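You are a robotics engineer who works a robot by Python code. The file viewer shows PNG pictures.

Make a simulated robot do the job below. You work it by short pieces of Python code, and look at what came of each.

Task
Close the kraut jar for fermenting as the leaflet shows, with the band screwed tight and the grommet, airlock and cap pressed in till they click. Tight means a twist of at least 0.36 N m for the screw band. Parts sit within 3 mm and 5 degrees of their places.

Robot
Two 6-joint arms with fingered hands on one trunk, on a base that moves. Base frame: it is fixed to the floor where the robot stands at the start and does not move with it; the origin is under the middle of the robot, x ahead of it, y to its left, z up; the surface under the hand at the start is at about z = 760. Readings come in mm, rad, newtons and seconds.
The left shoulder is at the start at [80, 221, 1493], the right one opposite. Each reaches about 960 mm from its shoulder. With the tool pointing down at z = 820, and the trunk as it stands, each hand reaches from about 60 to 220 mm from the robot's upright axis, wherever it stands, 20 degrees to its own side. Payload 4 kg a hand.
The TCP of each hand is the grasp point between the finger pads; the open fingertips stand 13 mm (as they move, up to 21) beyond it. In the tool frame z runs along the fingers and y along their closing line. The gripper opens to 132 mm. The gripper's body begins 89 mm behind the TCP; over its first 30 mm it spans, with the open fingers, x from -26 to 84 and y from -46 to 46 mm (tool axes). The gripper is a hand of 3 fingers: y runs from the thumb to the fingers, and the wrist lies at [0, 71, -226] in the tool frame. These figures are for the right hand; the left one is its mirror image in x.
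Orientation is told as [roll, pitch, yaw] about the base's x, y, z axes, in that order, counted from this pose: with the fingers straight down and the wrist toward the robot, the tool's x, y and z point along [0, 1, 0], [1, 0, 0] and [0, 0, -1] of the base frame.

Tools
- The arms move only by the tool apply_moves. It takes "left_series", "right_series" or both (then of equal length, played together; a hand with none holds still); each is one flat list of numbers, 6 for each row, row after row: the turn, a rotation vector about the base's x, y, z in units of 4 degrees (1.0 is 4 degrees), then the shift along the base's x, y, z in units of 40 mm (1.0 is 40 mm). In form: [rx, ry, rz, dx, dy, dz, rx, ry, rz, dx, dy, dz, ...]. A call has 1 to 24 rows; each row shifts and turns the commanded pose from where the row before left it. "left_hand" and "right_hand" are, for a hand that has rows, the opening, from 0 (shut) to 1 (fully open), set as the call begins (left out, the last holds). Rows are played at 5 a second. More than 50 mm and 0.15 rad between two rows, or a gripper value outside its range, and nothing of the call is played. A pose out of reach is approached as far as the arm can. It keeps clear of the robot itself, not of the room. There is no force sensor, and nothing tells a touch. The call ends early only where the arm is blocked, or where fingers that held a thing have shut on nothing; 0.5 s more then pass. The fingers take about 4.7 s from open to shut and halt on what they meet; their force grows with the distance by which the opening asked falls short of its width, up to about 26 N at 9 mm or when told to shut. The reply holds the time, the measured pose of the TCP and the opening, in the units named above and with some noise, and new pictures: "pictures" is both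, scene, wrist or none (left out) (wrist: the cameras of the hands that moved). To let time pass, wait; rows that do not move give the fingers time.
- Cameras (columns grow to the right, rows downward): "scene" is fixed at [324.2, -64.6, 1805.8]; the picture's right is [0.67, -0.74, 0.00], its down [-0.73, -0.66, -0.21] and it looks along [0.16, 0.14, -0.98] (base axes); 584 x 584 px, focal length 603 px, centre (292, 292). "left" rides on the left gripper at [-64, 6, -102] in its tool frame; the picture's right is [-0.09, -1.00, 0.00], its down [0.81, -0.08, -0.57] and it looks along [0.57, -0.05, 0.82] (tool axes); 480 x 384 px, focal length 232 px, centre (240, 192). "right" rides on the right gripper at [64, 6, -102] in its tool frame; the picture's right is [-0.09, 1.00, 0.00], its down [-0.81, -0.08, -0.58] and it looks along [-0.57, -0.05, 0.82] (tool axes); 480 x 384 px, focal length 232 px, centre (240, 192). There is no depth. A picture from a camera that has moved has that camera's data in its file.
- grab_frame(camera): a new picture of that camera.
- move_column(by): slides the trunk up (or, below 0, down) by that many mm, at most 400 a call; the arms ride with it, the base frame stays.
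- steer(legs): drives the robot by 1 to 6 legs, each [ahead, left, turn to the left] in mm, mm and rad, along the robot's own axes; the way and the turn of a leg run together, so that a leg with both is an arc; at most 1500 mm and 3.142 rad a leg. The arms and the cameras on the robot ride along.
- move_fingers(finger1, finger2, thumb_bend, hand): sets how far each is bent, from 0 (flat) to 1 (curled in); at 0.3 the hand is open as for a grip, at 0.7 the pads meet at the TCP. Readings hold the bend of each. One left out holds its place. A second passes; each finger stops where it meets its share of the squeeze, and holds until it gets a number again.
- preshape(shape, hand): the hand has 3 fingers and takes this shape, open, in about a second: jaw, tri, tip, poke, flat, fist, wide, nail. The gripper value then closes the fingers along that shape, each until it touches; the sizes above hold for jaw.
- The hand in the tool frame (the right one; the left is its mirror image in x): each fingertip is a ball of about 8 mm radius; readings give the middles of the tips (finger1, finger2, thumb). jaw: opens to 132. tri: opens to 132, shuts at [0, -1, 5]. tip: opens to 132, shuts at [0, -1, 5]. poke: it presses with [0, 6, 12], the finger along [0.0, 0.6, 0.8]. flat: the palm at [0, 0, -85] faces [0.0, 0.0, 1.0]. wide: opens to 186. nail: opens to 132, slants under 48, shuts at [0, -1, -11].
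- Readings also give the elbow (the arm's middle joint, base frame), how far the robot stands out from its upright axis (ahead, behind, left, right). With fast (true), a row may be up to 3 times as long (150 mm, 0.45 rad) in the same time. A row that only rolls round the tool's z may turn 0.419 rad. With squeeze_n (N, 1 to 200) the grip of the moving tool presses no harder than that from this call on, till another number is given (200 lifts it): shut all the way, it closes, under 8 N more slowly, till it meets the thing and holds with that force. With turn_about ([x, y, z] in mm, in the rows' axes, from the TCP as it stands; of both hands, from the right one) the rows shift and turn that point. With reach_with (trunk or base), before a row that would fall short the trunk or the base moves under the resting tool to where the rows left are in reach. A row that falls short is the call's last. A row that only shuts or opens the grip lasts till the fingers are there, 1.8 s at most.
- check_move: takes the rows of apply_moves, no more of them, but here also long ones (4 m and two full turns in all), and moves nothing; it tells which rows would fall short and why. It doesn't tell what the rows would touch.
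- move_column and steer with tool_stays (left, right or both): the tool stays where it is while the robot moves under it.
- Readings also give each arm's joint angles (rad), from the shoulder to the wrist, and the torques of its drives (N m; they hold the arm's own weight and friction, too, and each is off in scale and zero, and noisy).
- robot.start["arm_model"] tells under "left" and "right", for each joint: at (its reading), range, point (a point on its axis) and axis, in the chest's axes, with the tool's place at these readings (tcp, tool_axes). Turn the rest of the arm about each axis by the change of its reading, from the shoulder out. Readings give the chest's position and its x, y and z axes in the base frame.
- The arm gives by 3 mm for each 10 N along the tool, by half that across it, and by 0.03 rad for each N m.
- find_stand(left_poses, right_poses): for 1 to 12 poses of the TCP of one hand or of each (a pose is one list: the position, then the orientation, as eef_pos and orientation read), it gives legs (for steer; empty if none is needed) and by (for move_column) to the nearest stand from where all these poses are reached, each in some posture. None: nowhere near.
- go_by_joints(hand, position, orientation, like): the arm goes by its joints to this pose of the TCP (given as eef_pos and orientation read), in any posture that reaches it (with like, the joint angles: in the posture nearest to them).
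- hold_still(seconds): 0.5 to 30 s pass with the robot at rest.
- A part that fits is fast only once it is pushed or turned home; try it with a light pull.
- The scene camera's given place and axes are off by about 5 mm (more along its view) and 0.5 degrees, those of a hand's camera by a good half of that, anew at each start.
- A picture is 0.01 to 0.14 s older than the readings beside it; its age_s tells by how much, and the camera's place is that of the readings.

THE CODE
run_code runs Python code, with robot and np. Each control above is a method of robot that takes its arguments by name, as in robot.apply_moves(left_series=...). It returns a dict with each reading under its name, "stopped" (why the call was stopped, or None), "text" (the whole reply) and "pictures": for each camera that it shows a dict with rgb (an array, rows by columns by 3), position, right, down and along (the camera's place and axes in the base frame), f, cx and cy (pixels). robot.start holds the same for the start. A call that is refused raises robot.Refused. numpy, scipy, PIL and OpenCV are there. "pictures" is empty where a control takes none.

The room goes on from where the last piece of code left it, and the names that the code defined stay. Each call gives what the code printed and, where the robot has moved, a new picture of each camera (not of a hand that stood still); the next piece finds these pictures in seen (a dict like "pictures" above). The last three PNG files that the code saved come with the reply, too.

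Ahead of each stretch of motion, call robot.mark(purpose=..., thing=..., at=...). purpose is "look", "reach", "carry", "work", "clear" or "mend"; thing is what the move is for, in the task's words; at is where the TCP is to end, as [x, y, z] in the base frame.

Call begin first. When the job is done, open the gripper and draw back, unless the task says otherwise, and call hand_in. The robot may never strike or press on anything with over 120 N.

Request:
begin()

```text
The code runs in /workdir/runs/start0.
time_s: 0.0
left_eef_pos: [730.1, 221.4, 962.0]
left_orientation: [-0.002, -0.498, 0.001]
left_width: 132.3
left_shape: jaw
left_bend: [0.3, 0.3, 0.3]
left_fingertips: [[-12.5, 73.5, 4.6], [12.5, 74.1, 5.2], [-0.1, -75.2, 4.4]]
left_joint angles: [0.0, 0.639, 0.0, 0.991, 0.0, -1.826, 0.0]
left_joint torques: [0.99, 13.7, -0.8, 4.97, -0.12, -0.31, 0.09]
left_elbow: [334.1, 219.9, 1212.5]
right_eef_pos: [680.2, -66.9, 1035.7]
right_orientation: [-0.001, 0.001, 0.0]
right_width: 131.8
right_shape: jaw
right_bend: [0.3, 0.3, 0.3]
right_fingertips: [[10.8, 73.9, 5.0], [-12.1, 74.1, 4.0], [0.0, -75.2, 3.9]]
right_joint angles: [-0.227, 1.178, 0.0, 0.148, 0.161, -2.005, 0.243]
right_joint torques: [2.47, 25.12, 0.26, 6.3, 0.28, -0.53, -0.08]
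right_elbow: [430.6, -140.3, 1384.5]
trunk travel left (down, up): [-745.0, 95.0]
robot x, y, heading: [-0.3, -1.6, -0.0]
stands out: [812.0, 290.0, 293.0, 306.0]
chest position: [6.0, 1.4, 1493.1]
chest axes: [[1.0, 0.0, -0.004], [0.0, 1.0, -0.0005], [0.004, 0.0005, 1.0]]
at 0 s; pictures: scene, right, left
```

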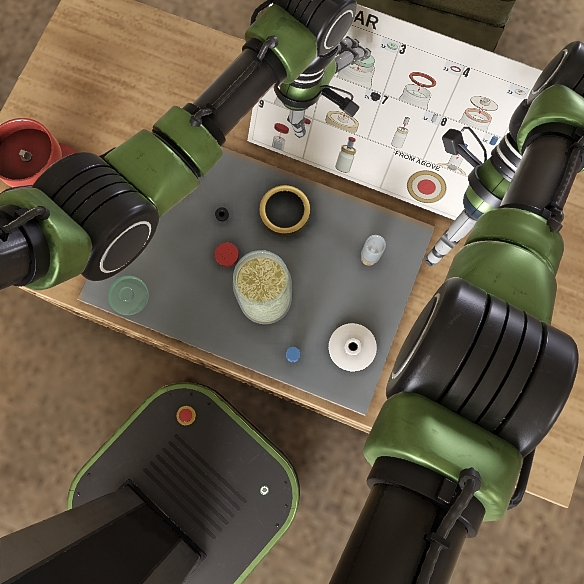

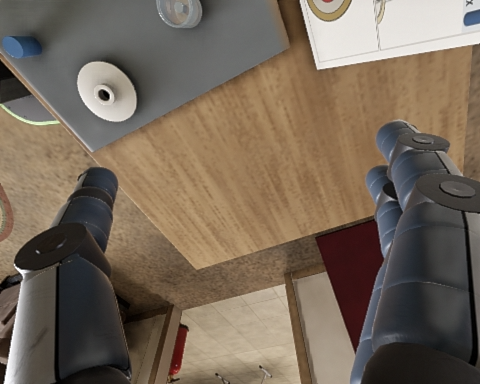

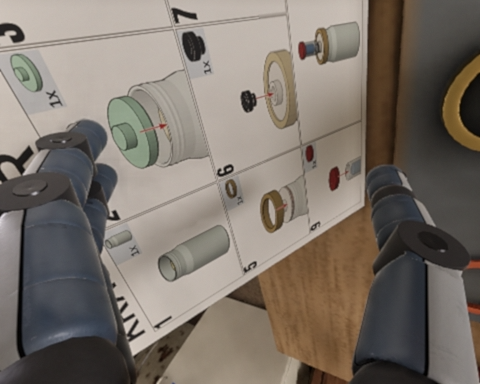

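```python
from PIL import Image
import cv2
S=robot.start
print(S.keys())
print(S['text'])
for k,p in S['pictures'].items():
    print(k,{a:b for a,b in p.items() if a!='rgb'}, p['rgb'].shape)
print(S['arm_model'])
def crop(img,box,s,name):
    im=Image.fromarray(img).crop(box)
    im=im.resize((int(im.width*s),int(im.height*s)),Image.LANCZOS)
    im.save(name)
sc=S['pictures']['scene']['rgb']
crop(sc,(230,0,560,230),4,'a.png')
crop(sc,(70,140,450,420),3,'b.png')
Image.fromarray(np.rot90(S['pictures']['left']['rgb'],-1)).resize((384*3,480*3),Image.LANCZOS).save('c.png')
```

```text
dict_keys(['stopped', 'text', 'time_s', 'left_eef_pos', 'left_orientation', 'left_width', 'left_shape', 'left_bend', 'left_fingertips', 'left_joint angles', 'left_joint torques', 'left_elbow', 'right_eef_pos', 'right_orientation', 'right_width', 'right_shape', 'right_bend', 'right_fingertips', 'right_joint angles', 'right_joint torques', 'right_elbow', 'trunk travel left (down, up)', 'robot x, y, heading', 'stands out', 'chest position', 'chest axes', 'pictures', 'arm_model'])
time_s: 0.0
left_eef_pos: [730.1, 221.4, 962.0]
left_orientation: [-0.002, -0.498, 0.001]
left_width: 132.3
left_shape: jaw
left_bend: [0.3, 0.3, 0.3]
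left_fingertips: [[-12.5, 73.5, 4.6], [12.5, 74.1, 5.2], [-0.1, -75.2, 4.4]]
left_joint angles: [0.0, 0.639, 0.0, 0.991, 0.0, -1.826, 0.0]
left_joint torques: [0.99, 13.7, -0.8, 4.97, -0.12, -0.31, 0.09]
left_elbow: [334.1, 219.9, 1212.5]
right_eef_pos: [680.2, -66.9, 1035.7]
right_orientation: [-0.001, 0.001, 0.0]
right_width: 131.8
right_shape: jaw
right_bend: [0.3, 0.3, 0.3]
right_fingertips: [[10.8, 73.9, 5.0], [-12.1, 74.1, 4.0], [0.0, -75.2, 3.9]]
right_joint angles: [-0.227, 1.178, 0.0, 0.148, 0.161, -2.005, 0.243]
right_joint torques: [2.47, 25.12, 0.26, 6.3, 0.28, -0.53, -0.08]
right_elbow: [430.6, -140.3, 1384.5]
trunk travel left (down, up): [-745.0, 95.0]
robot x, y, heading: [-0.3, -1.6, -0.0]
stands out: [812.0, 290.0, 293.0, 306.0]
chest position: [6.0, 1.4, 1493.1]
chest axes: [[1.0, 0.0, -0.004], [0.0, 1.0, -0.0005], [0.004, 0.0005, 1.0]]
scene {'position': array([ 324.2,  -64.6, 1805.8]), 'right': array([ 0.6706, -0.7419,  0.    ]), 'down': array([-0.7254, -0.6557, -0.2097]), 'along': array([ 0.1556,  0.1406, -0.9778]), 'f': 603.1, 'cx': 292.0, 'cy': 292.0, 'age_s': 0.096} (584, 584, 3)
right {'position': array([ 686.1,   -2.2, 1137.5]), 'right': array([ 9.959e-01, -9.090e-02, -3.000e-04]), 'down': array([-0.0741, -0.8143,  0.5757]), 'along': array([-0.0525, -0.5733, -0.8177]), 'f': 231.9, 'cx': 240.0, 'cy': 192.0, 'age_s': 0.034} (384, 480, 3)
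left {'position': array([ 684.8,  157.1, 1054.2]), 'right': array([-0.8746, -0.0939, -0.4757]), 'down': array([-0.3428,  0.8135,  0.4697]), 'along': array([ 0.343 ,  0.5739, -0.7436]), 'f': 231.9, 'cx': 240.0, 'cy': 192.0, 'age_s': 0.019} (384, 480, 3)
{'left': {'at': [0.0, 0.63914, 0.0, 0.99082, 0.0, -1.82527, -0.00017], 'range': [[-1.8675, 1.8675], [-1.15192, 2.16421], [0.0, 0.0], [0.03491, 2.56563], [-2.86234, 2.86234], [-2.00713, 2.00713], [-3.00197, 3.00197]], 'point': [[73.7, 220.1, 104.2], [74.1, 220.1, 0.5], [141.5, 220.2, -89.5], [329.3, 220.3, -276.8], [441.0, 220.3, -307.7], [673.1, 220.3, -293.0], [659.7, 220.3, -361.8]], 'axis': [[-0.004, -0.0005, 1.0], [0.0, -1.0, -0.0005], [0.0, 0.0, 0.0], [0.0, -1.0, -0.0005], [-0.998, 0.0001, -0.0632], [0.0, -1.0, -0.0005], [0.1901, -0.0005, 0.9818]], 'slides': [False, False, False, False, False, False, False], 'tcp': [720.8, 220.4, -524.6], 'tool_axes': [[0.0001, 1.0, 0.0005], [0.8743, -0.0004, 0.4854], [0.4854, 0.0004, -0.8743]]}, 'right': {'at': [-0.22742, 1.1774, 0.0, 0.14905, 0.1597, -2.00451, 0.2433], 'range': [[-1.8675, 1.8675], [-1.15192, 2.16421], [0.0, 0.0], [0.03491, 2.56563], [-2.86234, 2.86234], [-2.00713, 2.00713], [-3.00197, 3.00197]], 'point': [[73.7, -221.6, 103.9], [74.1, -221.5, 0.3], [175.5, -198.1, -42.4], [426.1, -140.1, -106.9], [520.9, -118.2, -169.8], [740.9, -67.4, -225.2], [696.3, -67.3, -279.1]], 'axis': [[0.004, 0.0005, -1.0], [0.2254, -0.9743, 0.0004], [0.0, 0.0, 0.0], [0.2254, -0.9743, 0.0004], [0.9463, 0.2188, -0.2381], [0.1857, -0.9705, -0.154], [-0.638, 0.0002, -0.7701]], 'slides': [False, False, False, False, False, False, False], 'tcp': [671.6, -67.3, -451.3], 'tool_axes': [[-0.0001, 1.0, 0.0003], [1.0, 0.0001, 0.0063], [0.0063, 0.0003, -1.0]]}}
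at 0 s; pictures: a.png, b.png, c.png
```

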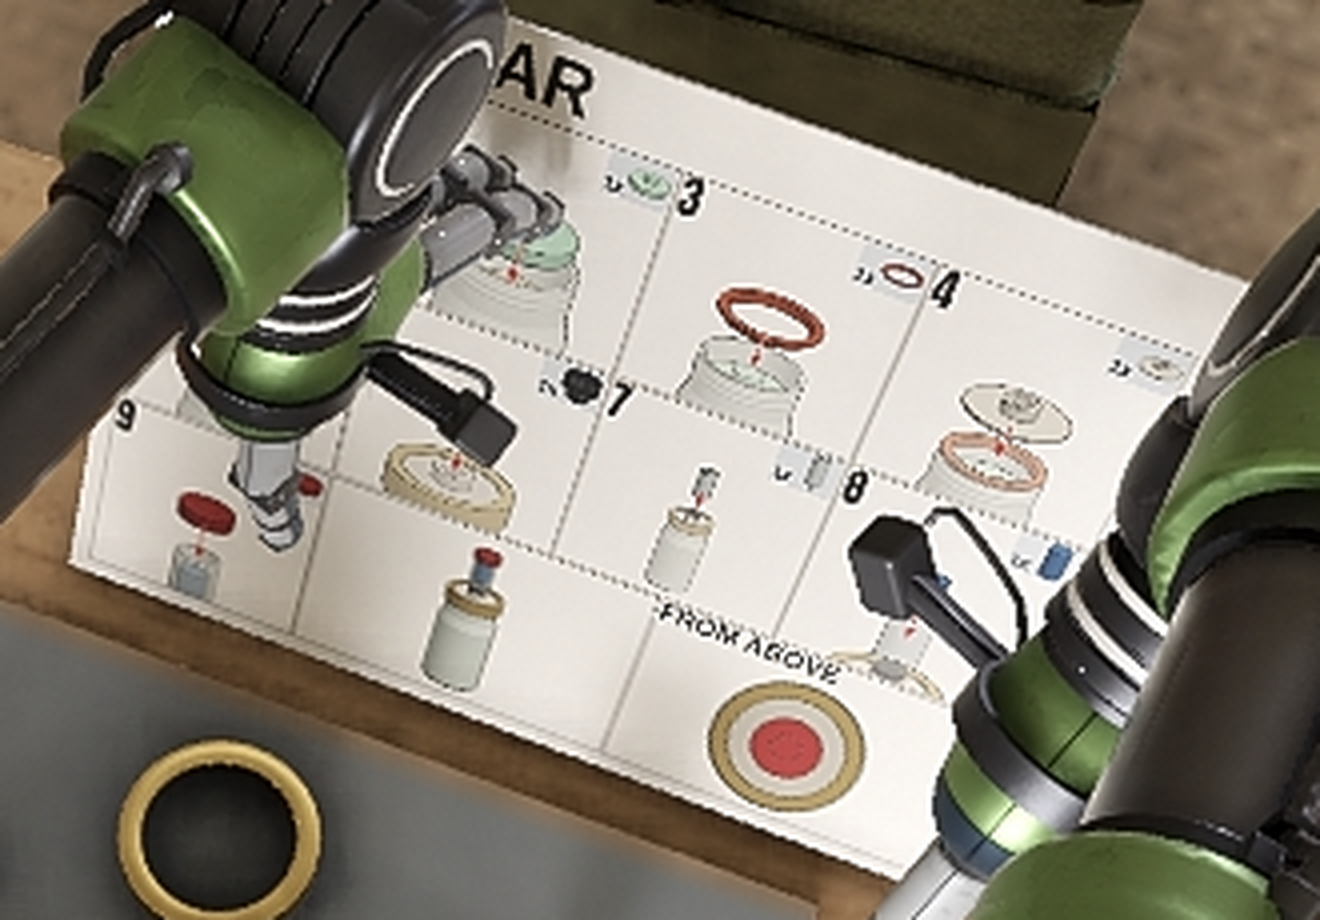

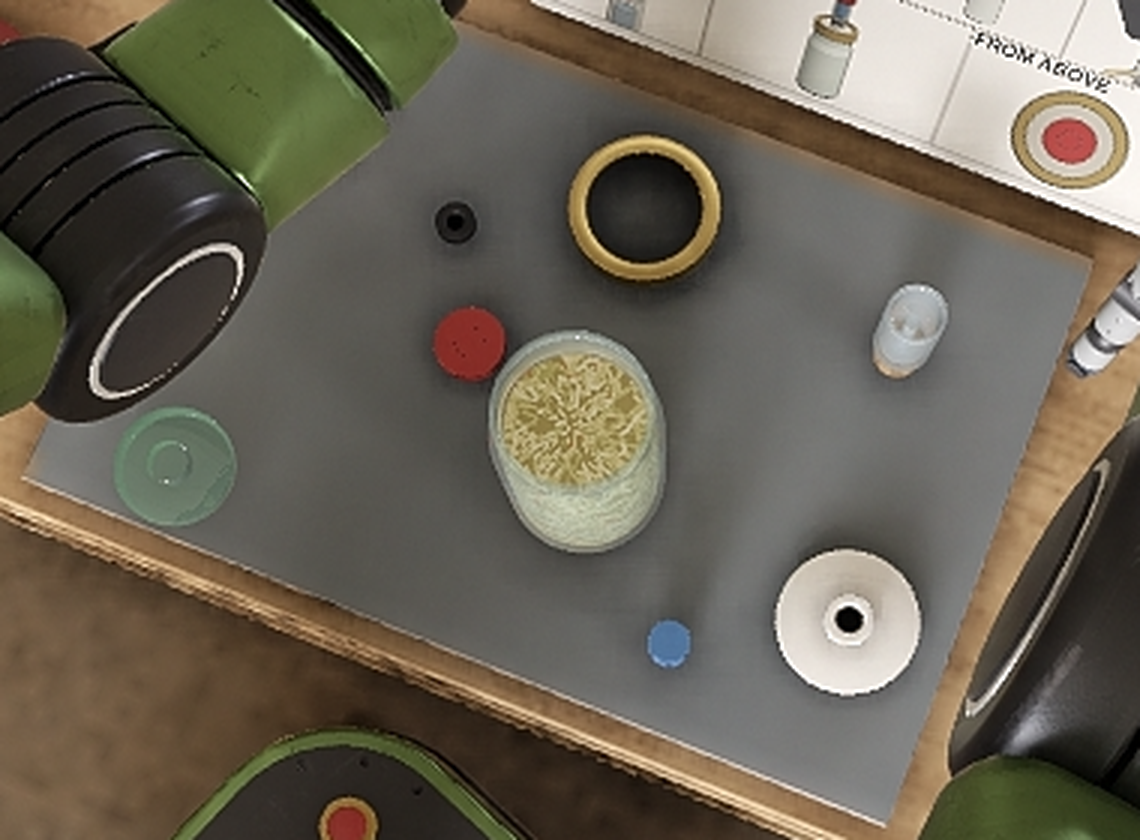

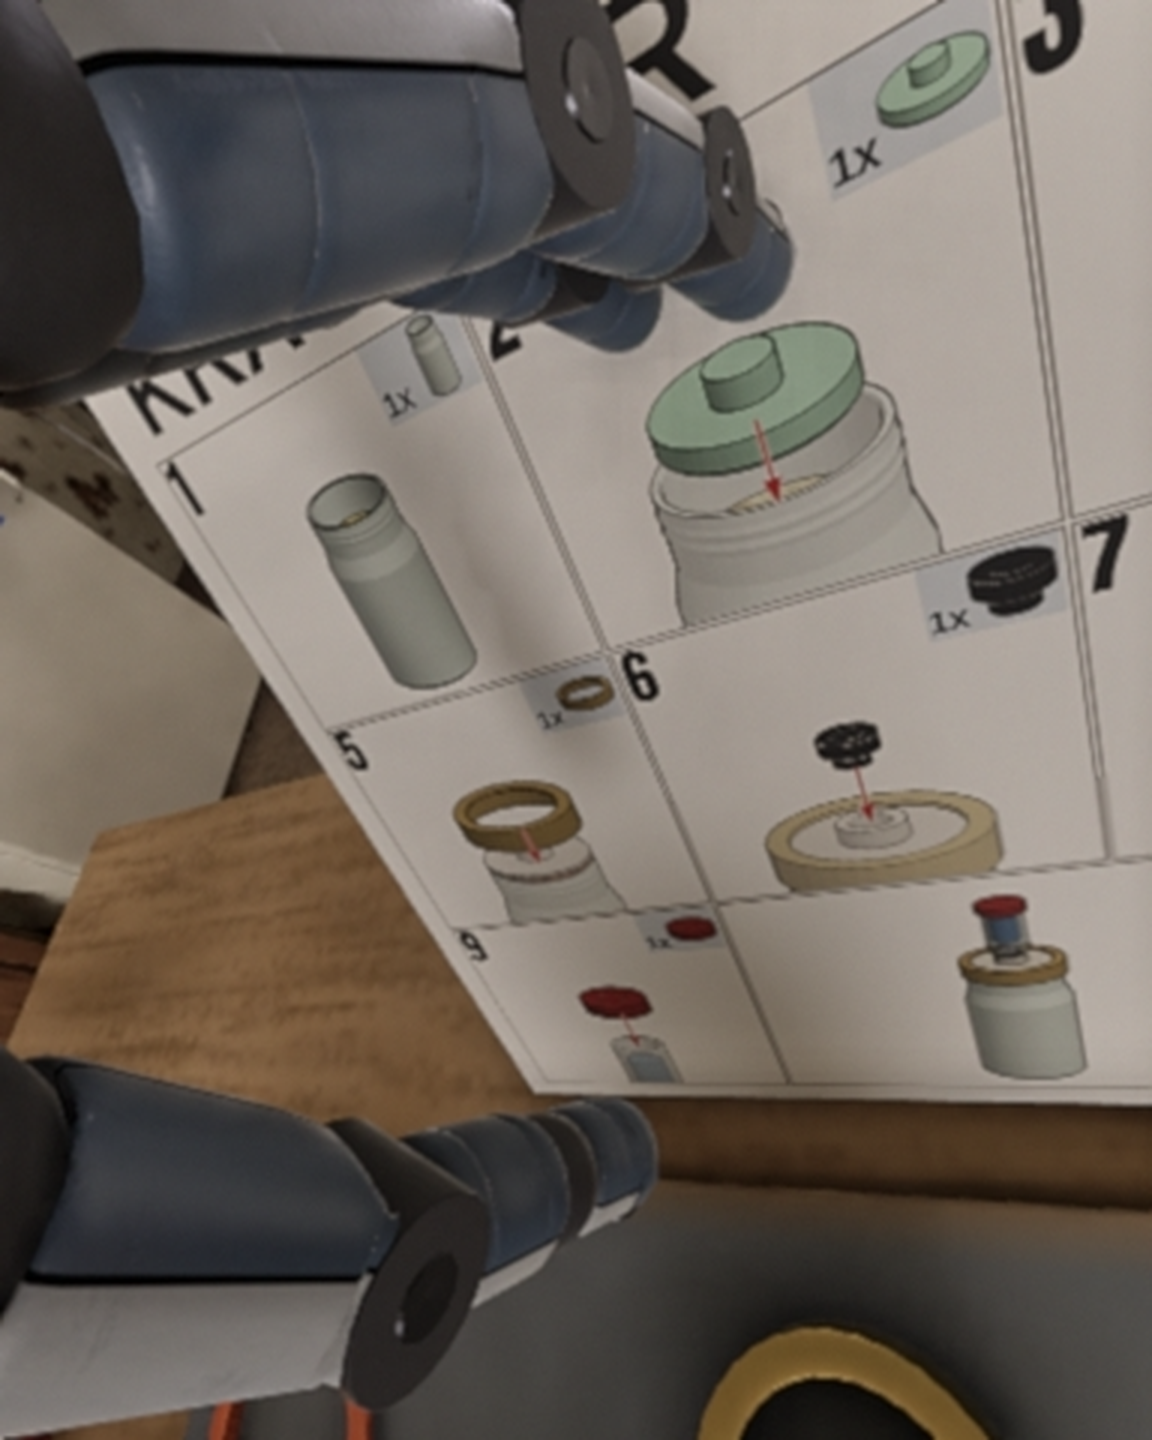

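```python
from scipy.spatial.transform import Rotation as Rot
np.set_printoptions(precision=2,suppress=True)
def ray(p,u,v):
    d=p['along']+p['right']*(u-p['cx'])/p['f']+p['down']*(v-p['cy'])/p['f']
    return np.array(p['position']),d/np.linalg.norm(d)
def onz(p,u,v,z):
    o,d=ray(p,u,v); return o+d*(z-o[2])/d[2]
def proj(p,X):
    X=np.asarray(X,float)-p['position']
    z=X@p['along']
    return np.stack([p['cx']+p['f']*(X@p['right'])/z,p['cy']+p['f']*(X@p['down'])/z],-1)
def avg(cam,n=6):
    fs=[]
    for i in range(n):
        r=robot.grab_frame(camera=cam); fs.append(r['pictures'][cam])
    p=dict(fs[-1]); p['rgb']=np.mean([f['rgb'].astype(float) for f in fs],0).round().astype(np.uint8)
    for k in ['position','right','down','along']:
        p[k]=np.mean([f[k] for f in fs],0)
    p['last']=r
    return p
P0=avg('scene');R0=avg('right');L0=avg('left')
print(P0['last']['text'])
for n,(u,v,z) in dict(weight=(128,295,770),grom=(222,214,770),cap=(226.5,254.5,770),band=(285,209.5,778),air=(376,244,820),airb=(367,260,760),floatb=(293,354.5,785),lid=(352.5,347,762),jarb=(264,297,760),jart=(261,276,890),m1=(79,299,760),m2=(365,415,760),m3=(434,227,760),l1=(248,141,760),l2=(455,218,760),bowl=(25,152,780)).items():
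    print(n,onz(P0,u,v,z))
crop(P0['rgb'],(200,170,400,380),6,'a.png')
crop(R0['rgb'],(0,0,240,192),5,'b.png')
crop(L0['rgb'],(340,0,480,384),3,'c.png')
```

```text
taken
weight [292.07 294.21 770.  ]
grom [511.15 274.8  770.  ]
cap [461.49 216.63 770.  ]
band [591.73 194.11 778.  ]
air [638.81  27.15 820.  ]
airb [624.4   25.33 760.  ]
floatb [407.47   8.34 785.  ]
lid [488.29 -57.92 762.  ]
jarb [450.67 116.48 760.  ]
jart [456.43 120.14 890.  ]
m1 [228.54 356.83 760.  ]
m2 [ 415.22 -149.58  760.  ]
m3 [753.02 -24.54 760.  ]
l1 [650.04 341.04 760.  ]
l2 [791.97 -42.04 760.  ]
bowl [354.13 621.3  780.  ]
at 0 s; pictures: a.png, b.png, c.png
```

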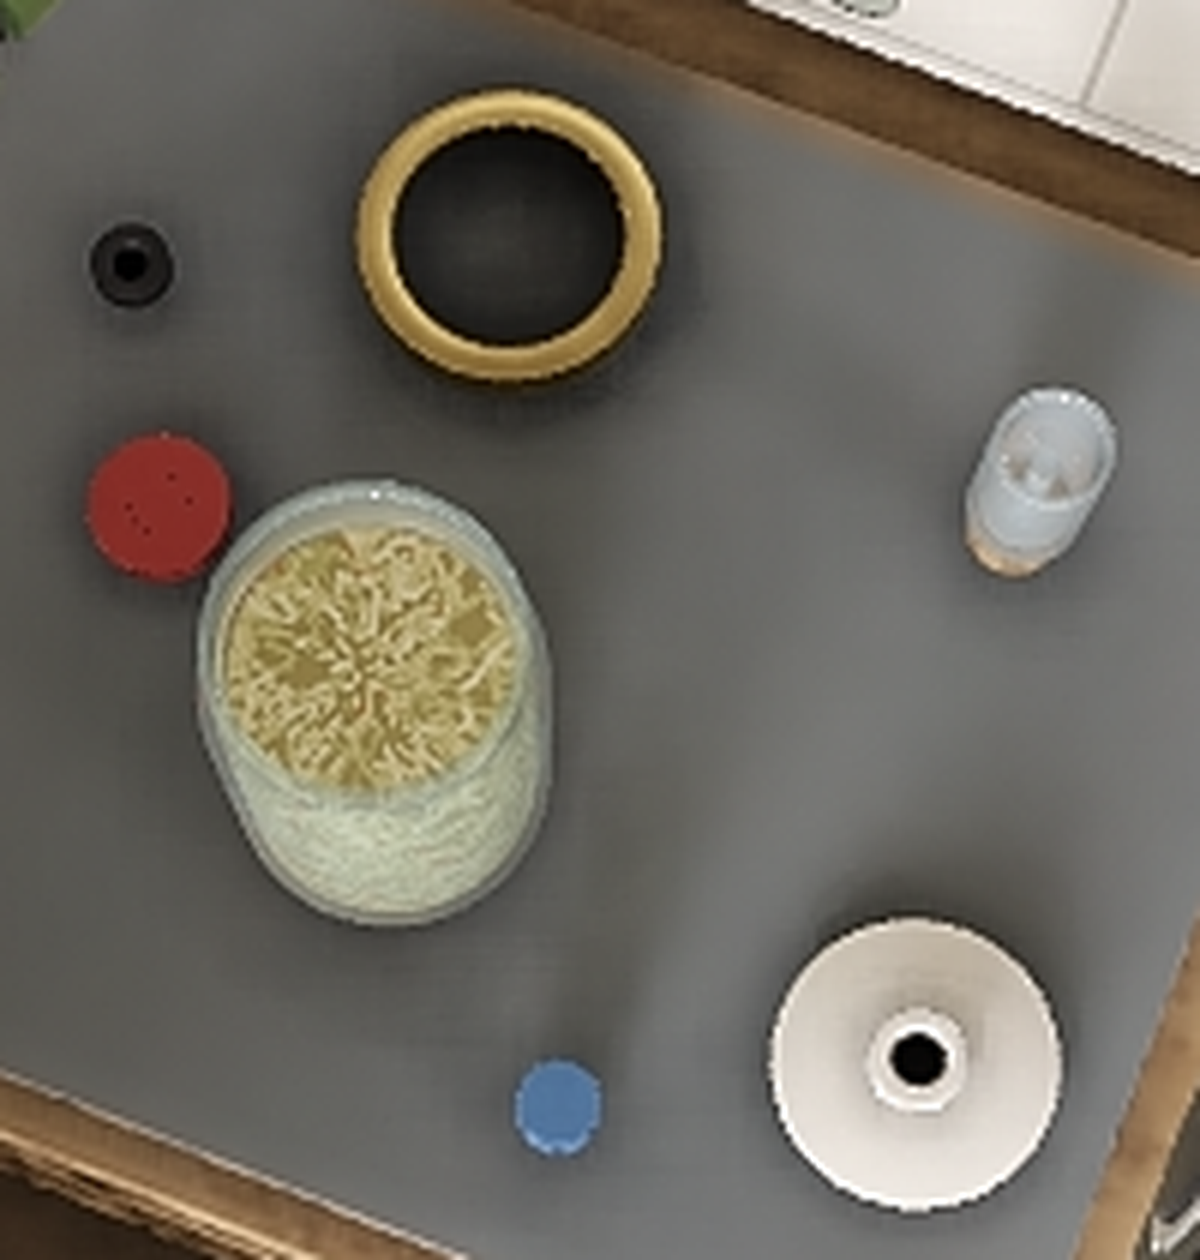

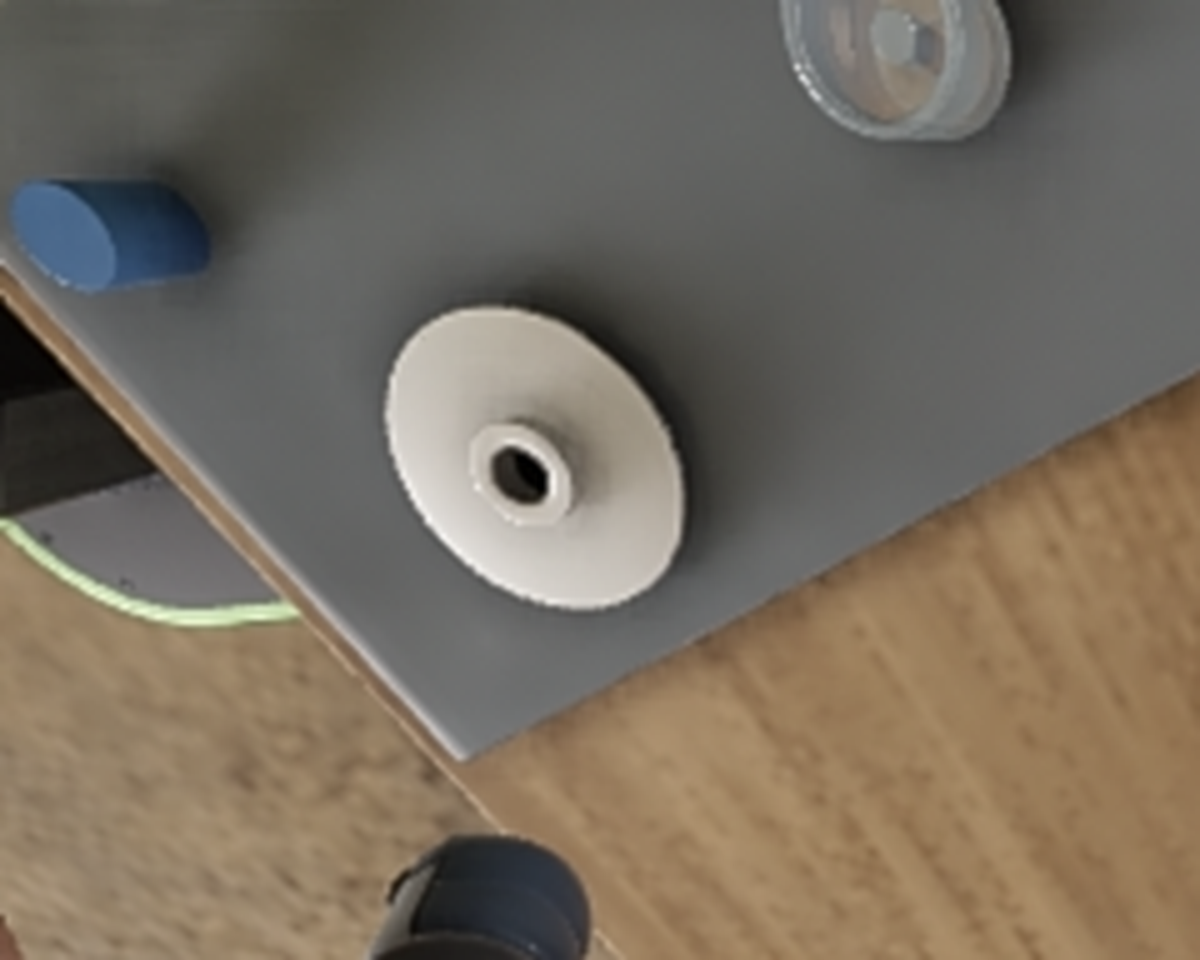

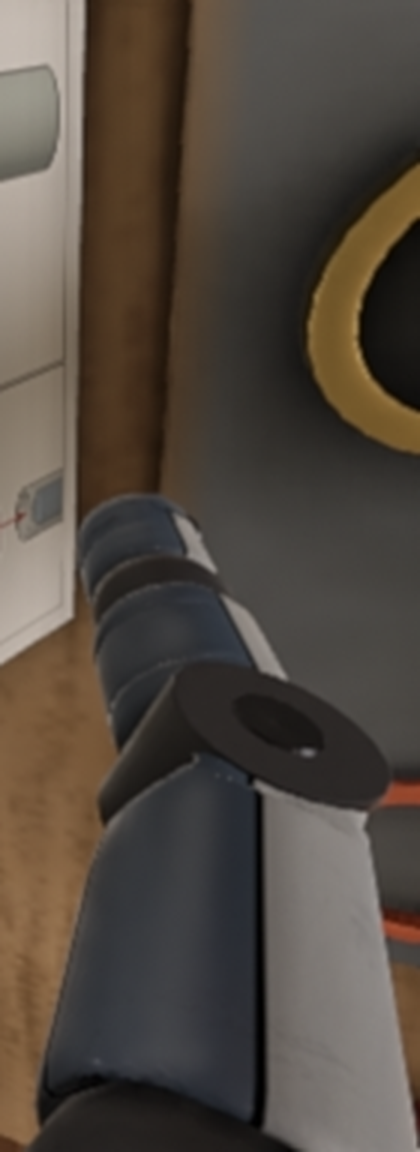

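```python
from scipy.optimize import least_squares
AM=S['arm_model']
B0=np.array([[0,1,0],[1,0,0],[0,0,-1.]]).T
def Rof(o): return Rot.from_euler('xyz',o).as_matrix()@B0
def oof(R): return Rot.from_matrix(R@B0.T).as_euler('xyz')
def fk(h,q,chest=None,pts=False):
    m=AM[h]; R=np.eye(3); t=np.zeros(3); P=[]
    for i in range(7):
        a=np.array(m['axis'][i]); p=np.array(m['point'][i])
        P.append(R@p+t)
        if np.linalg.norm(a)<.5: continue
        Ri=Rot.from_rotvec(a/np.linalg.norm(a)*(q[i]-m['at'][i])).as_matrix()
        t=R@(p-Ri@p)+t; R=R@Ri
    c,C=chest if chest is not None else CH
    X=c+C@(R@np.array(m['tcp'])+t); RR=C@R@np.array(m['tool_axes']).T
    if pts: return X,RR,np.array([c+C@p for p in P])
    return X,RR
CH=(np.array(S['chest position']),np.array(S['chest axes']).T)
for h in ['left','right']:
    X,R=fk(h,S[h+'_joint angles']); print(X,oof(R),S[h+'_eef_pos'])
idx=[0,1,3,4,5,6]
def ik(h,X,R,q0,chest=None):
    rg=np.array(AM[h]['range'])[idx]
    def f(x):
        q=np.zeros(7); q[idx]=x
        Y,Q=fk(h,q,chest)
        return np.r_[(Y-X),200*Rot.from_matrix(Q@R.T).as_rotvec()]
    x0=np.clip(np.array(q0)[idx],rg[:,0]+1e-4,rg[:,1]-1e-4)
    s=least_squares(f,x0,bounds=(rg[:,0],rg[:,1]),max_nfev=40)
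    q=np.zeros(7); q[idx]=s.x
    return q,np.linalg.norm(s.fun)
print(onz(L0,475,264,763),onz(L0,475,308,763))
import time
t=time.time()
for nm,X in dict(weight=(292,294,780),gasket=(500,390,770),jar=(455,118,930)).items():
    print(nm)
    for sg in (1,-1):
        q=np.array(S['left_joint angles'])
        for yaw in range(0,211,30):
            q,e=ik('left',np.array(X),Rof([0,0,np.radians(sg*yaw)]),q)
            print(sg*yaw,q,round(e,1))
print(time.time()-t)
```

```text
[724.5  221.55 965.45] [ 0.  -0.5  0. ] [730.1, 221.4, 962.0]
[ 675.6   -66.09 1039.3 ] [ 0. -0. -0.] [680.2, -66.9, 1035.7]
[509.59 354.32 763.  ] [474.71 417.43 763.  ]
weight
0 [ 0.25 -0.2   0.    1.54 -0.18 -2.01 -0.28] 3.4
30 [ 0.37 -0.2   0.    1.54  0.11 -2.01  0.16] 6.2
60 [ 0.5  -0.22  0.    1.56  0.37 -1.94  0.58] 0.0
90 [ 0.59 -0.28  0.    1.62  0.57 -1.74  0.96] 0.0
120 [ 0.65 -0.37  0.    1.68  0.7  -1.45  1.31] 0.0
150 [ 0.62 -0.46  0.    1.74  0.73 -1.08  1.71] 0.0
180 [ 0.47 -0.52  0.    1.77  0.49 -0.67  2.37] 0.0
210 [ 0.49 -0.55  0.    1.77  0.19 -0.52  3.  ] 26.7
0 [ 0.25 -0.2   0.    1.54 -0.18 -2.01 -0.28] 3.4
-30 [ 0.14 -0.23  0.    1.58 -0.43 -1.9  -0.68] 0.0
-60 [ 0.05 -0.3   0.    1.63 -0.61 -1.68 -1.05] 0.0
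-90 [ 0.01 -0.39  0.    1.7  -0.72 -1.36 -1.4 ] 0.0
-120 [ 0.06 -0.48  0.    1.75 -0.71 -0.97 -1.84] 0.0
-150 [ 0.24 -0.53  0.    1.78 -0.33 -0.59 -2.65] 0.0
-180 [ 0.09 -0.56  0.    1.77 -0.25 -0.5  -3.  ] 41.1
-210 [-0.19 -0.62  0.    1.74 -0.48 -0.38 -3.  ] 93.3
gasket
0 [ 0.33  0.63  0.    0.37 -0.21 -1.67 -0.28] 0.0
30 [ 0.4   0.71  0.    0.21  0.08 -1.61  0.1 ] 0.3
60 [ 0.47  0.55  0.    0.52  0.36 -1.67  0.5 ] 0.0
90 [ 0.52  0.41  0.    0.76  0.59 -1.57  0.93] 0.0
120 [ 0.54  0.27  0.    0.97  0.72 -1.33  1.34] 0.0
150 [ 0.52  0.15  0.    1.13  0.71 -1.01  1.8 ] 0.0
180 [ 0.45  0.08  0.    1.22  0.44 -0.71  2.44] 0.0
210 [ 0.46  0.06  0.    1.24  0.19 -0.58  3.  ] 31.9
0 [ 0.33  0.63  0.    0.37 -0.21 -1.67 -0.28] 0.0
-30 [ 0.27  0.48  0.    0.64 -0.48 -1.64 -0.7 ] 0.0
-60 [ 0.23  0.34  0.    0.87 -0.67 -1.47 -1.12] 0.0
-90 [ 0.23  0.21  0.    1.05 -0.74 -1.19 -1.54] 0.0
-120 [ 0.27  0.11  0.    1.18 -0.63 -0.86 -2.05] 0.0
-150 [ 0.36  0.07  0.    1.24 -0.19 -0.62 -2.86] 0.0
-180 [ 0.24  0.04  0.    1.22 -0.31 -0.52 -3.  ] 67.1
-210 [ 0.15  0.    0.    1.07 -0.68 -0.18 -3.  ] 135.5
jar
0 [-0.25 -0.01  0.    1.71  0.2  -2.01  0.35] 83.9
30 [-0.19  0.04  0.    1.69  0.51 -2.01  0.94] 51.2
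60 [-0.1   0.09  0.    1.69  0.7  -2.    1.38] 0.0
90 [-0.09 -0.01  0.    1.8   0.7  -1.68  1.78] 0.0
120 [-0.12 -0.1   0.    1.9   0.55 -1.36  2.22] 0.0
150 [-0.21 -0.16  0.    1.95  0.22 -1.13  2.81] 0.0
180 [-0.11 -0.2   0.    1.96  0.21 -1.02  3.  ] 61.6
210 [ 0.1  -0.34  0.    1.96  0.45 -0.76  3.  ] 142.0
0 [-0.25 -0.01  0.    1.71  0.2  -2.01  0.35] 83.9
-30 [-0.29 -0.01  0.    1.71 -0.19 -2.01 -0.33] 84.5
-60 [-0.35  0.04  0.    1.69 -0.5  -2.01 -0.92] 52.5
-90 [-0.43  0.09  0.    1.69 -0.7  -2.01 -1.37] 0.0
-120 [-0.45 -0.01  0.    1.8  -0.7  -1.69 -1.77] 0.0
-150 [-0.42 -0.1   0.    1.89 -0.56 -1.37 -2.21] 0.0
-180 [-0.33 -0.16  0.    1.95 -0.23 -1.13 -2.79] 0.0
-210 [-0.42 -0.2   0.    1.96 -0.2  -1.03 -3.  ] 59.2
0.541466474533081
at 0 s; pictures: none, as the robot has not moved
```

```python
r=robot.grab_frame(camera='left'); print(r.keys())
for i in range(4):
    p=robot.grab_frame(camera='left')['pictures']['left']; print(p['position'],p['along']*100,p['right']*100)
def reach(h,X,dz,pitch=0):
    ch=(CH[0]+[0,0,dz],CH[1]); sg=1 if h=='left' else -1
    ok=[]
    q=np.array(S[h+'_joint angles'])
    for yaw in range(0,200,10):
        q,e=ik(h,np.array(X)-[5,0,-3.5],Rof([0,0,np.radians(sg*yaw)]),q,ch)
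        if e<0.5 and q[3]>0.25: ok.append(sg*yaw)
    return (ok[0],ok[-1]) if ok else None
for h,d in dict(left=dict(weight=(292,294,780),gasket=(492,386,775),band=(592,194,780),grom=(511,275,780),cap=(461,217,775),jar=(455,118,925),jar2=(455,118,980),jar3=(455,118,1040)),
                right=dict(lid=(488,-58,780),lidh=(488,-58,950),air=(630,25,830),flo=(407,8,790),band=(592,194,780),jar=(455,118,925),jar2=(455,118,980),jar3=(455,118,1060))).items():
    for n,X in d.items():
        print(h,n,[reach(h,X,dz) for dz in (-40,0,50,90)])
```

```text
dict_keys(['stopped', 'text', 'taken', 'pictures'])
[ 684.8  157.1 1054.2] [ 34.3   57.39 -74.36] [-87.46  -9.39 -47.57]
[ 684.8  157.1 1054.2] [ 34.3   57.39 -74.36] [-87.46  -9.39 -47.57]
[ 684.8  157.1 1054.2] [ 34.3   57.39 -74.36] [-87.46  -9.39 -47.57]
[ 684.8  157.1 1054.2] [ 34.3   57.39 -74.36] [-87.46  -9.39 -47.57]
left weight [(70, 190), (50, 190), (0, 190), (0, 190)]
left gasket [(0, 190), (0, 190), None, None]
left band [None, None, None, None]
left grom [(40, 180), (0, 180), None, None]
left cap [(40, 170), (0, 170), (0, 170), None]
left jar [(70, 150), (60, 150), (50, 150), (40, 150)]
left jar2 [(80, 150), (80, 150), (60, 150), (50, 150)]
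left jar3 [(100, 150), (90, 150), (80, 150), (70, 150)]
right lid [None, (0, -150), None, None]
right lidh [None, None, None, None]
right air [None, None, None, None]
right flo [None, None, (0, -140), None]
right band [None, None, None, None]
right jar [None, None, None, (0, -130)]
right jar2 [None, None, None, None]
right jar3 [None, None, None, None]
at 0 s; pictures: none, as the robot has not moved
```

```python
def ik(h,X,R,q0,chest=None):
    rg=np.array(AM[h]['range'])[idx]
    def f(x):
        q=np.zeros(7); q[idx]=x
        Y,Q=fk(h,q,chest)
        return np.r_[(Y-X),200*Rot.from_matrix(Q@R.T).as_rotvec()]
    x0=np.clip(np.array(q0)[idx],rg[:,0]+.05,rg[:,1]-.05); x0[2]=max(x0[2],.8)
    s=least_squares(f,x0,bounds=(rg[:,0],rg[:,1]),max_nfev=40)
    q=np.zeros(7); q[idx]=s.x
    return q,np.linalg.norm(s.fun)
q=np.array(S['right_joint angles'])
for yaw in range(0,200,20):
    q,e=ik('right',np.array((455,118,925)),Rof([0,0,np.radians(-yaw)]),q); print(yaw,q,e)
TG=dict(left=dict(weight=(292,294,780),gasket=(492,386,775),band=(592,194,780),grom=(511,275,780),cap=(461,217,775),jar=(455,118,925),jar2=(455,118,980),jar3=(455,118,1040)),
                right=dict(lid=(488,-58,780),lidh=(488,-58,950),air=(630,25,830),flo=(407,8,790),band=(592,194,780),jar=(455,118,925),jar2=(455,118,980),jar3=(455,118,1060)))
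for h,d in TG.items():
    for n,X in d.items():
        print(h,n,[reach(h,X,dz) for dz in (-100,-50,0,50)])
```

```text
0 [-0.66  0.52  0.    1.    0.47 -2.01  0.8 ] 26.126318374501796
20 [-0.62  0.45  0.    1.16  0.62 -1.98  1.11] 1.8678709676334558e-13
40 [-0.6   0.38  0.    1.27  0.69 -1.81  1.41] 3.432882588531222e-13
60 [-0.59  0.31  0.    1.38  0.7  -1.62  1.7 ] 2.1407186030320525e-13
80 [-0.61  0.24  0.    1.47  0.63 -1.42  2.  ] 3.7172160470789247e-13
100 [-0.64  0.19  0.    1.55  0.49 -1.23  2.34] 3.0720319588446324e-12
120 [-0.68  0.15  0.    1.59  0.26 -1.09  2.74] 8.35946103284397e-12
140 [-0.68  0.14  0.    1.61  0.13 -1.04  3.  ] 25.26833439221114
160 [-0.6   0.1   0.    1.61  0.23 -0.96  3.  ] 86.67916741159497
180 [-0.5   0.03  0.    1.61  0.39 -0.79  3.  ] 145.4557509572207
left weight [(90, 190), (80, 190), (50, 190), (0, 190)]
left gasket [(80, 190), (50, 190), (0, 190), (90, 190)]
left band [(40, 170), (20, 170), (70, 170), (120, 170)]
left grom [(70, 180), (50, 180), (0, 180), (50, 180)]
left cap [(70, 170), (50, 170), (0, 170), (0, 170)]
left jar [(80, 150), (70, 150), (60, 150), (50, 150)]
left jar2 [(100, 150), (90, 150), (80, 150), (60, 150)]
left jar3 [(110, 150), (100, 150), (90, 150), (80, 150)]
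right lid [(-40, -150), (-20, -150), (0, -150), (-30, -150)]
right lidh [(-80, -150), (-70, -150), (-60, -150), (-50, -150)]
right air [(-40, -150), (-60, -150), (-90, -150), (-140, -150)]
right flo [(-30, -130), (-20, -130), (0, -140), (0, -140)]
right band [(-100, -130), None, None, None]
right jar [(-50, -130), (-40, -130), (-20, -130), (0, -130)]
right jar2 [(-60, -120), (-50, -130), (-40, -130), (-20, -130)]
right jar3 [(-70, -120), (-60, -120), (-50, -120), (-40, -130)]
at 0 s; pictures: none, as the robot has not moved
```

```python
def tri(obs):
    A=np.zeros((3,3));b=np.zeros(3);rs=[]
    for p,u,v in obs:
        o,d=ray(p,u,v);M=np.eye(3)-np.outer(d,d);A+=M;b+=M@o;rs.append((o,M))
    X=np.linalg.solve(A,b); return X,[round(float(np.linalg.norm(M@(X-o))),1) for o,M in rs]
print('3',tri([(P0,402.5,49),(L0,13,33)]),'9',tri([(P0,261.3,103.7),(L0,315,226)]))
print('lid hole',tri([(P0,353,346.5),(R0,103.6,94.4)]),'float top',tri([(P0,293,354),(R0,12.7,47)]),'mat corner',tri([(P0,365.3,415.7),(R0,93,152)]),tri([(P0,434,227),(R0,289,48)]))
from scipy.interpolate import PchipInterpolator
CMD={'left':(np.array([730.1,221.4,962.0]),Rof([0,-0.5,0])),'right':(np.array([680.2,-66.9,1035.7]),Rof([0,0,0]))}
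D=np.radians
def path(h,wps,n,ease=True):
    X0,R0_=CMD[h]
    pts=[np.r_[X0,oof(R0_)]]+[np.r_[np.array(x,float),D(np.array(o,float))] for x,o in wps]
    pts=np.array(pts); pts[:,5]=np.unwrap(pts[:,5])
    d=np.maximum(np.linalg.norm(np.diff(pts[:,:3],axis=0),axis=1)/45,np.linalg.norm(np.diff(pts[:,3:],axis=0),axis=1)/0.14)+1e-6
    s=np.r_[0,np.cumsum(d)]/d.sum()
    f=PchipInterpolator(s,pts)
    w=np.ones(n)
    if ease and n>=5: w[0]=w[-1]=.45; w[1]=w[-2]=.85
    t=np.cumsum(w)/w.sum()
    return [(p[:3],Rof(p[3:])) for p in f(np.clip(t,0,1))]
def rows_of(h,poses):
    X,R=CMD[h]; out=[]
    for Y,Q in poses:
        out+=list(Rot.from_matrix(Q@R.T).as_rotvec()/D(4))+list((Y-X)/40); X,R=Y,Q
    return [float(x) for x in out]
def fits(rows,v,w):
    a=np.array(rows).reshape(-1,6)
    return np.linalg.norm(a[:,:3],axis=1).max()*D(4)<=w and np.linalg.norm(a[:,3:],axis=1).max()*40<=v
def plan(left=None,right=None,v=40,w=0.14,nmin=1):
    W={h:x for h,x in (('left',left),('right',right)) if x is not None}
    for n in range(nmin,25):
        PS={h:path(h,x,n) for h,x in W.items()}; RW={h:rows_of(h,PS[h]) for h in W}
        if all(fits(RW[h],v,w) for h in W): return PS,RW
    raise Exception('too long')
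LOG=[]
def rep(r,hs=('left','right')):
    global LAST,CH
    LAST=r; LOG.append(r)
    CH=(np.array(r['chest position']),np.array(r['chest axes']).T)
    print('t',r['time_s'],'stopped',r['stopped'],'chest',r['chest position'])
    for h in hs:
        print(h,'pos',r[h+'_eef_pos'],'err',np.array(r[h+'_eef_pos'])-CMD[h][0],'ori',np.degrees(r[h+'_orientation']),'w',r[h+'_width'],'\n   tips',r[h+'_fingertips'],'bend',r[h+'_bend'],'\n   q',r[h+'_joint angles'],'tau',r[h+'_joint torques'])
def go(left=None,right=None,v=40,w=0.14,nmin=1,**kw):
    PS,RW=plan(left,right,v,w,nmin)
    r=robot.apply_moves(**{h+'_series':RW[h] for h in RW},**kw)
    for h in PS: CMD[h]=PS[h][-1]
    rep(r,list(PS))
    if r['stopped']: print(r['text'])
    return r
def chk(left=None,right=None,v=40,w=0.14):
    PS,RW=plan(left,right,v,w)
    r=robot.check_move(**{h+'_series':RW[h] for h in RW}); print(len(list(PS.values())[0]),r['text'])
chk(left=[((565,265,990),(0,0,110))],right=[((500,-62,940),(0,0,-125))])
```

```text
3 (array([843.94, 174.74, 989.75]), [6.0, 6.0]) 9 (array([690.85, 339.51, 832.93]), [5.4, 5.4])
lid hole (array([485.69, -59.37, 788.1 ]), [1.2, 1.2]) float top (array([406.71,   6.26, 802.81]), [1.4, 1.4]) mat corner (array([ 414.74, -151.84,  767.48]), [1.9, 1.9]) (array([748.1 , -27.04, 774.59]), [2.2, 2.2])
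17 right hand would fall short: row 2, 3, 4, 5, 6, 7, 8, 9, 10, 11, 12, 13, 14, 15, 16, 17 (row 2: joint 3 at its end (1 is at the shoulder); short by 12.0 mm and 0.122 rad; another posture of the arm reaches the last pose; with reach_with the robot looks for a place from which the rows are in reach)
left fingertips at the last pose, as now bent (base frame): [[548.0, 338.0, 986.0], [525.0, 330.0, 986.0], [587.0, 194.0, 987.0]]
right fingertips at the last pose, as now bent (base frame): [[462.0, -130.0, 938.0], [442.0, -117.0, 938.0], [538.0, -1.0, 939.0]]
at 0 s; pictures: scene
```

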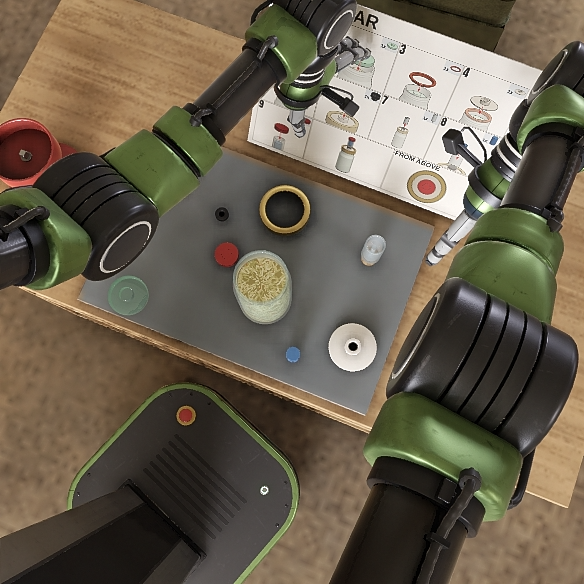

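```python
def sim(left=None,right=None,v=40,w=0.14):
    PS,RW=plan(left,right,v,w)
    for h in PS:
        q=np.array(LAST[h+'_joint angles']); off=np.array(LAST[h+'_eef_pos'])-fk(h,q)[0]
        for X,R in PS[h]:
            q,e=ik(h,X-off,R,q); print(h,X,np.degrees(oof(R)),q,round(e,1))
LAST=S
rw=[((625,-62,1005),(3,-8,-35)),((500,-62,940),(0,0,-125))]
sim(right=rw)
chk(left=[((565,265,990),(0,0,110))],right=rw)
```

```text
right [ 674.81  -66.28 1032.65] [ 0.4  -1.07 -3.31] [-0.22  1.23  0.    0.03  0.19 -1.93  0.28] 4.4
right [ 664.67  -65.08 1026.94] [ 1.16 -3.1  -9.56] [-0.22  1.12  0.    0.23  0.27 -2.01  0.41] 18.1
right [ 652.87  -63.74 1020.32] [  1.98  -5.27 -16.94] [-0.22  1.05  0.    0.34  0.34 -2.01  0.55] 31.2
right [ 641.23  -62.67 1013.86] [  2.61  -6.96 -24.35] [-0.23  0.72  0.    0.93  0.43 -2.01  0.81] 39.0
right [ 629.83  -62.07 1007.61] [  2.96  -7.9  -31.79] [-0.23  0.58  0.    1.18  0.48 -2.01  0.96] 28.6
right [ 618.66  -62.   1001.58] [  3.    -8.   -39.26] [-0.23  0.53  0.    1.26  0.53 -2.01  1.1 ] 17.0
right [607.59 -62.   995.64] [  2.99  -7.98 -46.75] [-0.22  0.5   0.    1.32  0.56 -2.01  1.22] 4.4
right [596.6  -62.   989.76] [  2.97  -7.92 -54.26] [-0.23  0.46  0.    1.38  0.58 -1.97  1.34] 0.0
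right [585.71 -62.   983.97] [  2.92  -7.78 -61.78] [-0.23  0.41  0.    1.44  0.59 -1.9   1.47] 0.0
right [574.92 -62.   978.26] [  2.83  -7.54 -69.32] [-0.23  0.36  0.    1.49  0.59 -1.84  1.59] 0.0
right [564.24 -62.   972.65] [  2.69  -7.17 -76.88] [-0.24  0.32  0.    1.54  0.59 -1.77  1.7 ] 0.0
right [553.68 -62.   967.14] [  2.49  -6.64 -84.46] [-0.24  0.28  0.    1.58  0.58 -1.7   1.82] 0.0
right [543.24 -62.   961.75] [  2.22  -5.93 -92.06] [-0.25  0.23  0.    1.62  0.56 -1.63  1.93] 0.0
right [532.94 -62.   956.47] [  1.87  -4.99 -99.68] [-0.25  0.19  0.    1.67  0.54 -1.55  2.05] 0.0
right [522.78 -62.   951.32] [   1.43   -3.81 -107.33] [-0.25  0.14  0.    1.71  0.52 -1.48  2.17] 0.0
right [512.77 -62.   946.3 ] [   0.88   -2.35 -114.99] [-0.26  0.09  0.    1.75  0.49 -1.4   2.28] 0.0
right [504.39 -62.   942.15] [   0.33   -0.88 -121.53] [-0.26  0.05  0.    1.78  0.46 -1.32  2.38] 0.0
right [500. -62. 940.] [   0.    0. -125.] [-0.26  0.03  0.    1.8   0.44 -1.28  2.44] 0.0
18 right hand would fall short: row 1, 2, 3, 4, 5, 6, 7, 8, 9, 10, 11, 12, 13, 14, 15, 16, 17, 18 (row 1: joint 3 at its end (1 is at the shoulder); short by 4.0 mm and 0.035 rad; another posture of the arm reaches the last pose; with reach_with the robot looks for a place from which the rows are in reach)
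left fingertips at the last pose, as now bent (base frame): [[548.0, 338.0, 986.0], [526.0, 329.0, 986.0], [588.0, 194.0, 987.0]]
right fingertips at the last pose, as now bent (base frame): [[462.0, -130.0, 937.0], [443.0, -116.0, 937.0], [538.0, -1.0, 938.0]]
at 0 s; pictures: scene
```

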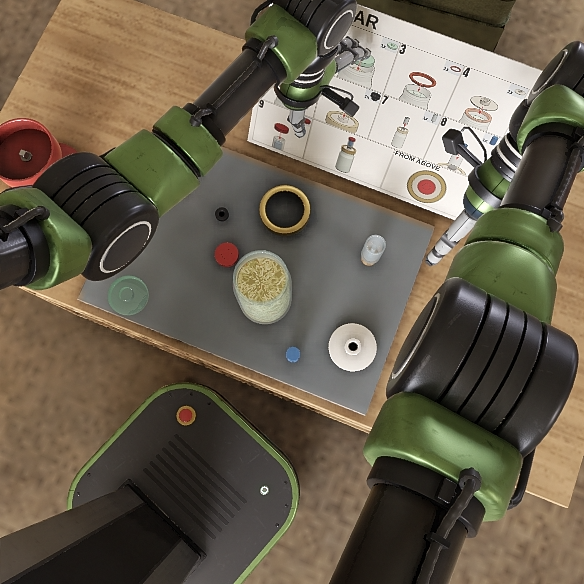

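```python
def jwps(h,X,o,k=5):
    q0=np.array(LAST[h+'_joint angles']); X0,Q0=fk(h,q0); off=CMD[h][0]-X0; dR=CMD[h][1]@Q0.T
    q=q0
    for Y,Q in path(h,[(X,o)],8): q,e=ik(h,Y-off,dR.T@Q,q)
    assert e<1,e
    out=[]
    for t in np.linspace(0,1,k+1)[1:-1]:
        Y,Q=fk(h,q0+(q-q0)*t); out.append((Y+off,np.degrees(oof(dR@Q))))
    return out+[(X,o)]
rw=jwps('right',(500,-62,940),(0,0,-125)); print(rw)
chk(left=[((565,265,990),(0,0,110))],right=rw)
```

```text
[(array([699.56, -80.81, 980.03]), array([ -5.67, -12.61, -22.14])), (array([683.3 , -92.75, 942.96]), array([ -2.99, -21.06, -48.04])), (array([637.23, -96.02, 921.32]), array([  3.51, -21.04, -76.38])), (array([572.35, -85.83, 917.6 ]), array([   6.05,  -12.55, -102.46])), ((500, -62, 940), (0, 0, -125))]
19 every row is in reach
left fingertips at the last pose, as now bent (base frame): [[548.0, 338.0, 986.0], [525.0, 330.0, 986.0], [587.0, 194.0, 987.0]]
right fingertips at the last pose, as now bent (base frame): [[463.0, -130.0, 937.0], [443.0, -116.0, 937.0], [538.0, -1.0, 938.0]]
at 0 s; pictures: scene
```

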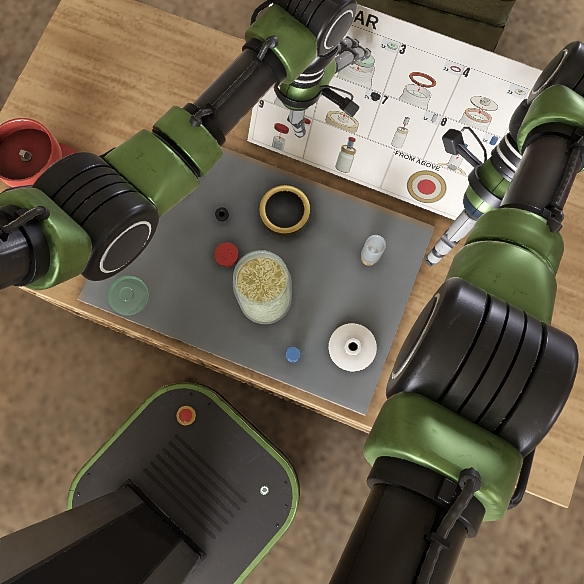

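```python
robot.mark(purpose='reach',thing='glass weight (left hand), lid (right hand)',at=[292,294,795])
r=go(left=[((565,265,990),(0,0,110))],right=rw)
VIEWS={}
def snap(name,cams,n=5):
    out=[]
    for c in cams:
        p=avg(c,n); p['cam']=c; p['name']=name
        if c!='scene':
            p['X']=np.array(LAST[c+'_eef_pos']); p['R']=Rof(LAST[c+'_orientation']); p['cmd']=CMD[c]; p['tips']=np.array(LAST[c+'_fingertips'])
        VIEWS[c[0].upper()+name]=p; out.append(p)
    return out
for p,c in ((P0,'scene'),(L0,'left'),(R0,'right')):
    p['cam']=c; VIEWS[c[0].upper()+'0']=p
    if c!='scene': p['X']=np.array(S[c+'_eef_pos']); p['R']=Rof(S[c+'_orientation']); p['tips']=np.array(S[c+'_fingertips'])
S1,L1,R1=snap('1',['scene','left','right'])
crop(L1['rgb'],(0,0,480,384),3,'a.png');crop(R1['rgb'],(0,0,480,384),3,'b.png');crop(S1['rgb'],(70,120,450,420),3,'c.png')
```

```text
t 4.8 stopped None chest [2.8, 0.1, 1492.9]
left pos [562.1, 264.7, 992.9] err [-2.9 -0.3  2.9] ori [  0.23   0.06 109.95] w 132.3 
   tips [[-12.5, 73.5, 4.6], [12.5, 74.1, 5.2], [-0.1, -75.2, 4.4]] bend [0.3, 0.3, 0.3] 
   q [0.237, 0.264, 0.0, 1.648, 0.71, -1.763, 1.878] tau [1.12, 6.91, -0.35, 5.68, 0.42, -0.32, 0.09]
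right pos [496.2, -62.0, 939.9] err [-3.8 -0.  -0.1] ori [  -0.17   -0.17 -124.9 ] w 131.8 
   tips [[10.8, 73.9, 5.0], [-12.1, 74.1, 4.0], [0.0, -75.2, 3.9]] bend [0.3, 0.3, 0.3] 
   q [-0.26, 0.023, 0.0, 1.803, 0.447, -1.286, 2.433] tau [3.46, 9.6, -0.37, 8.1, 0.53, 0.27, -0.06]
at 5 s; pictures: scene, right, left, a.png, b.png, c.png
```

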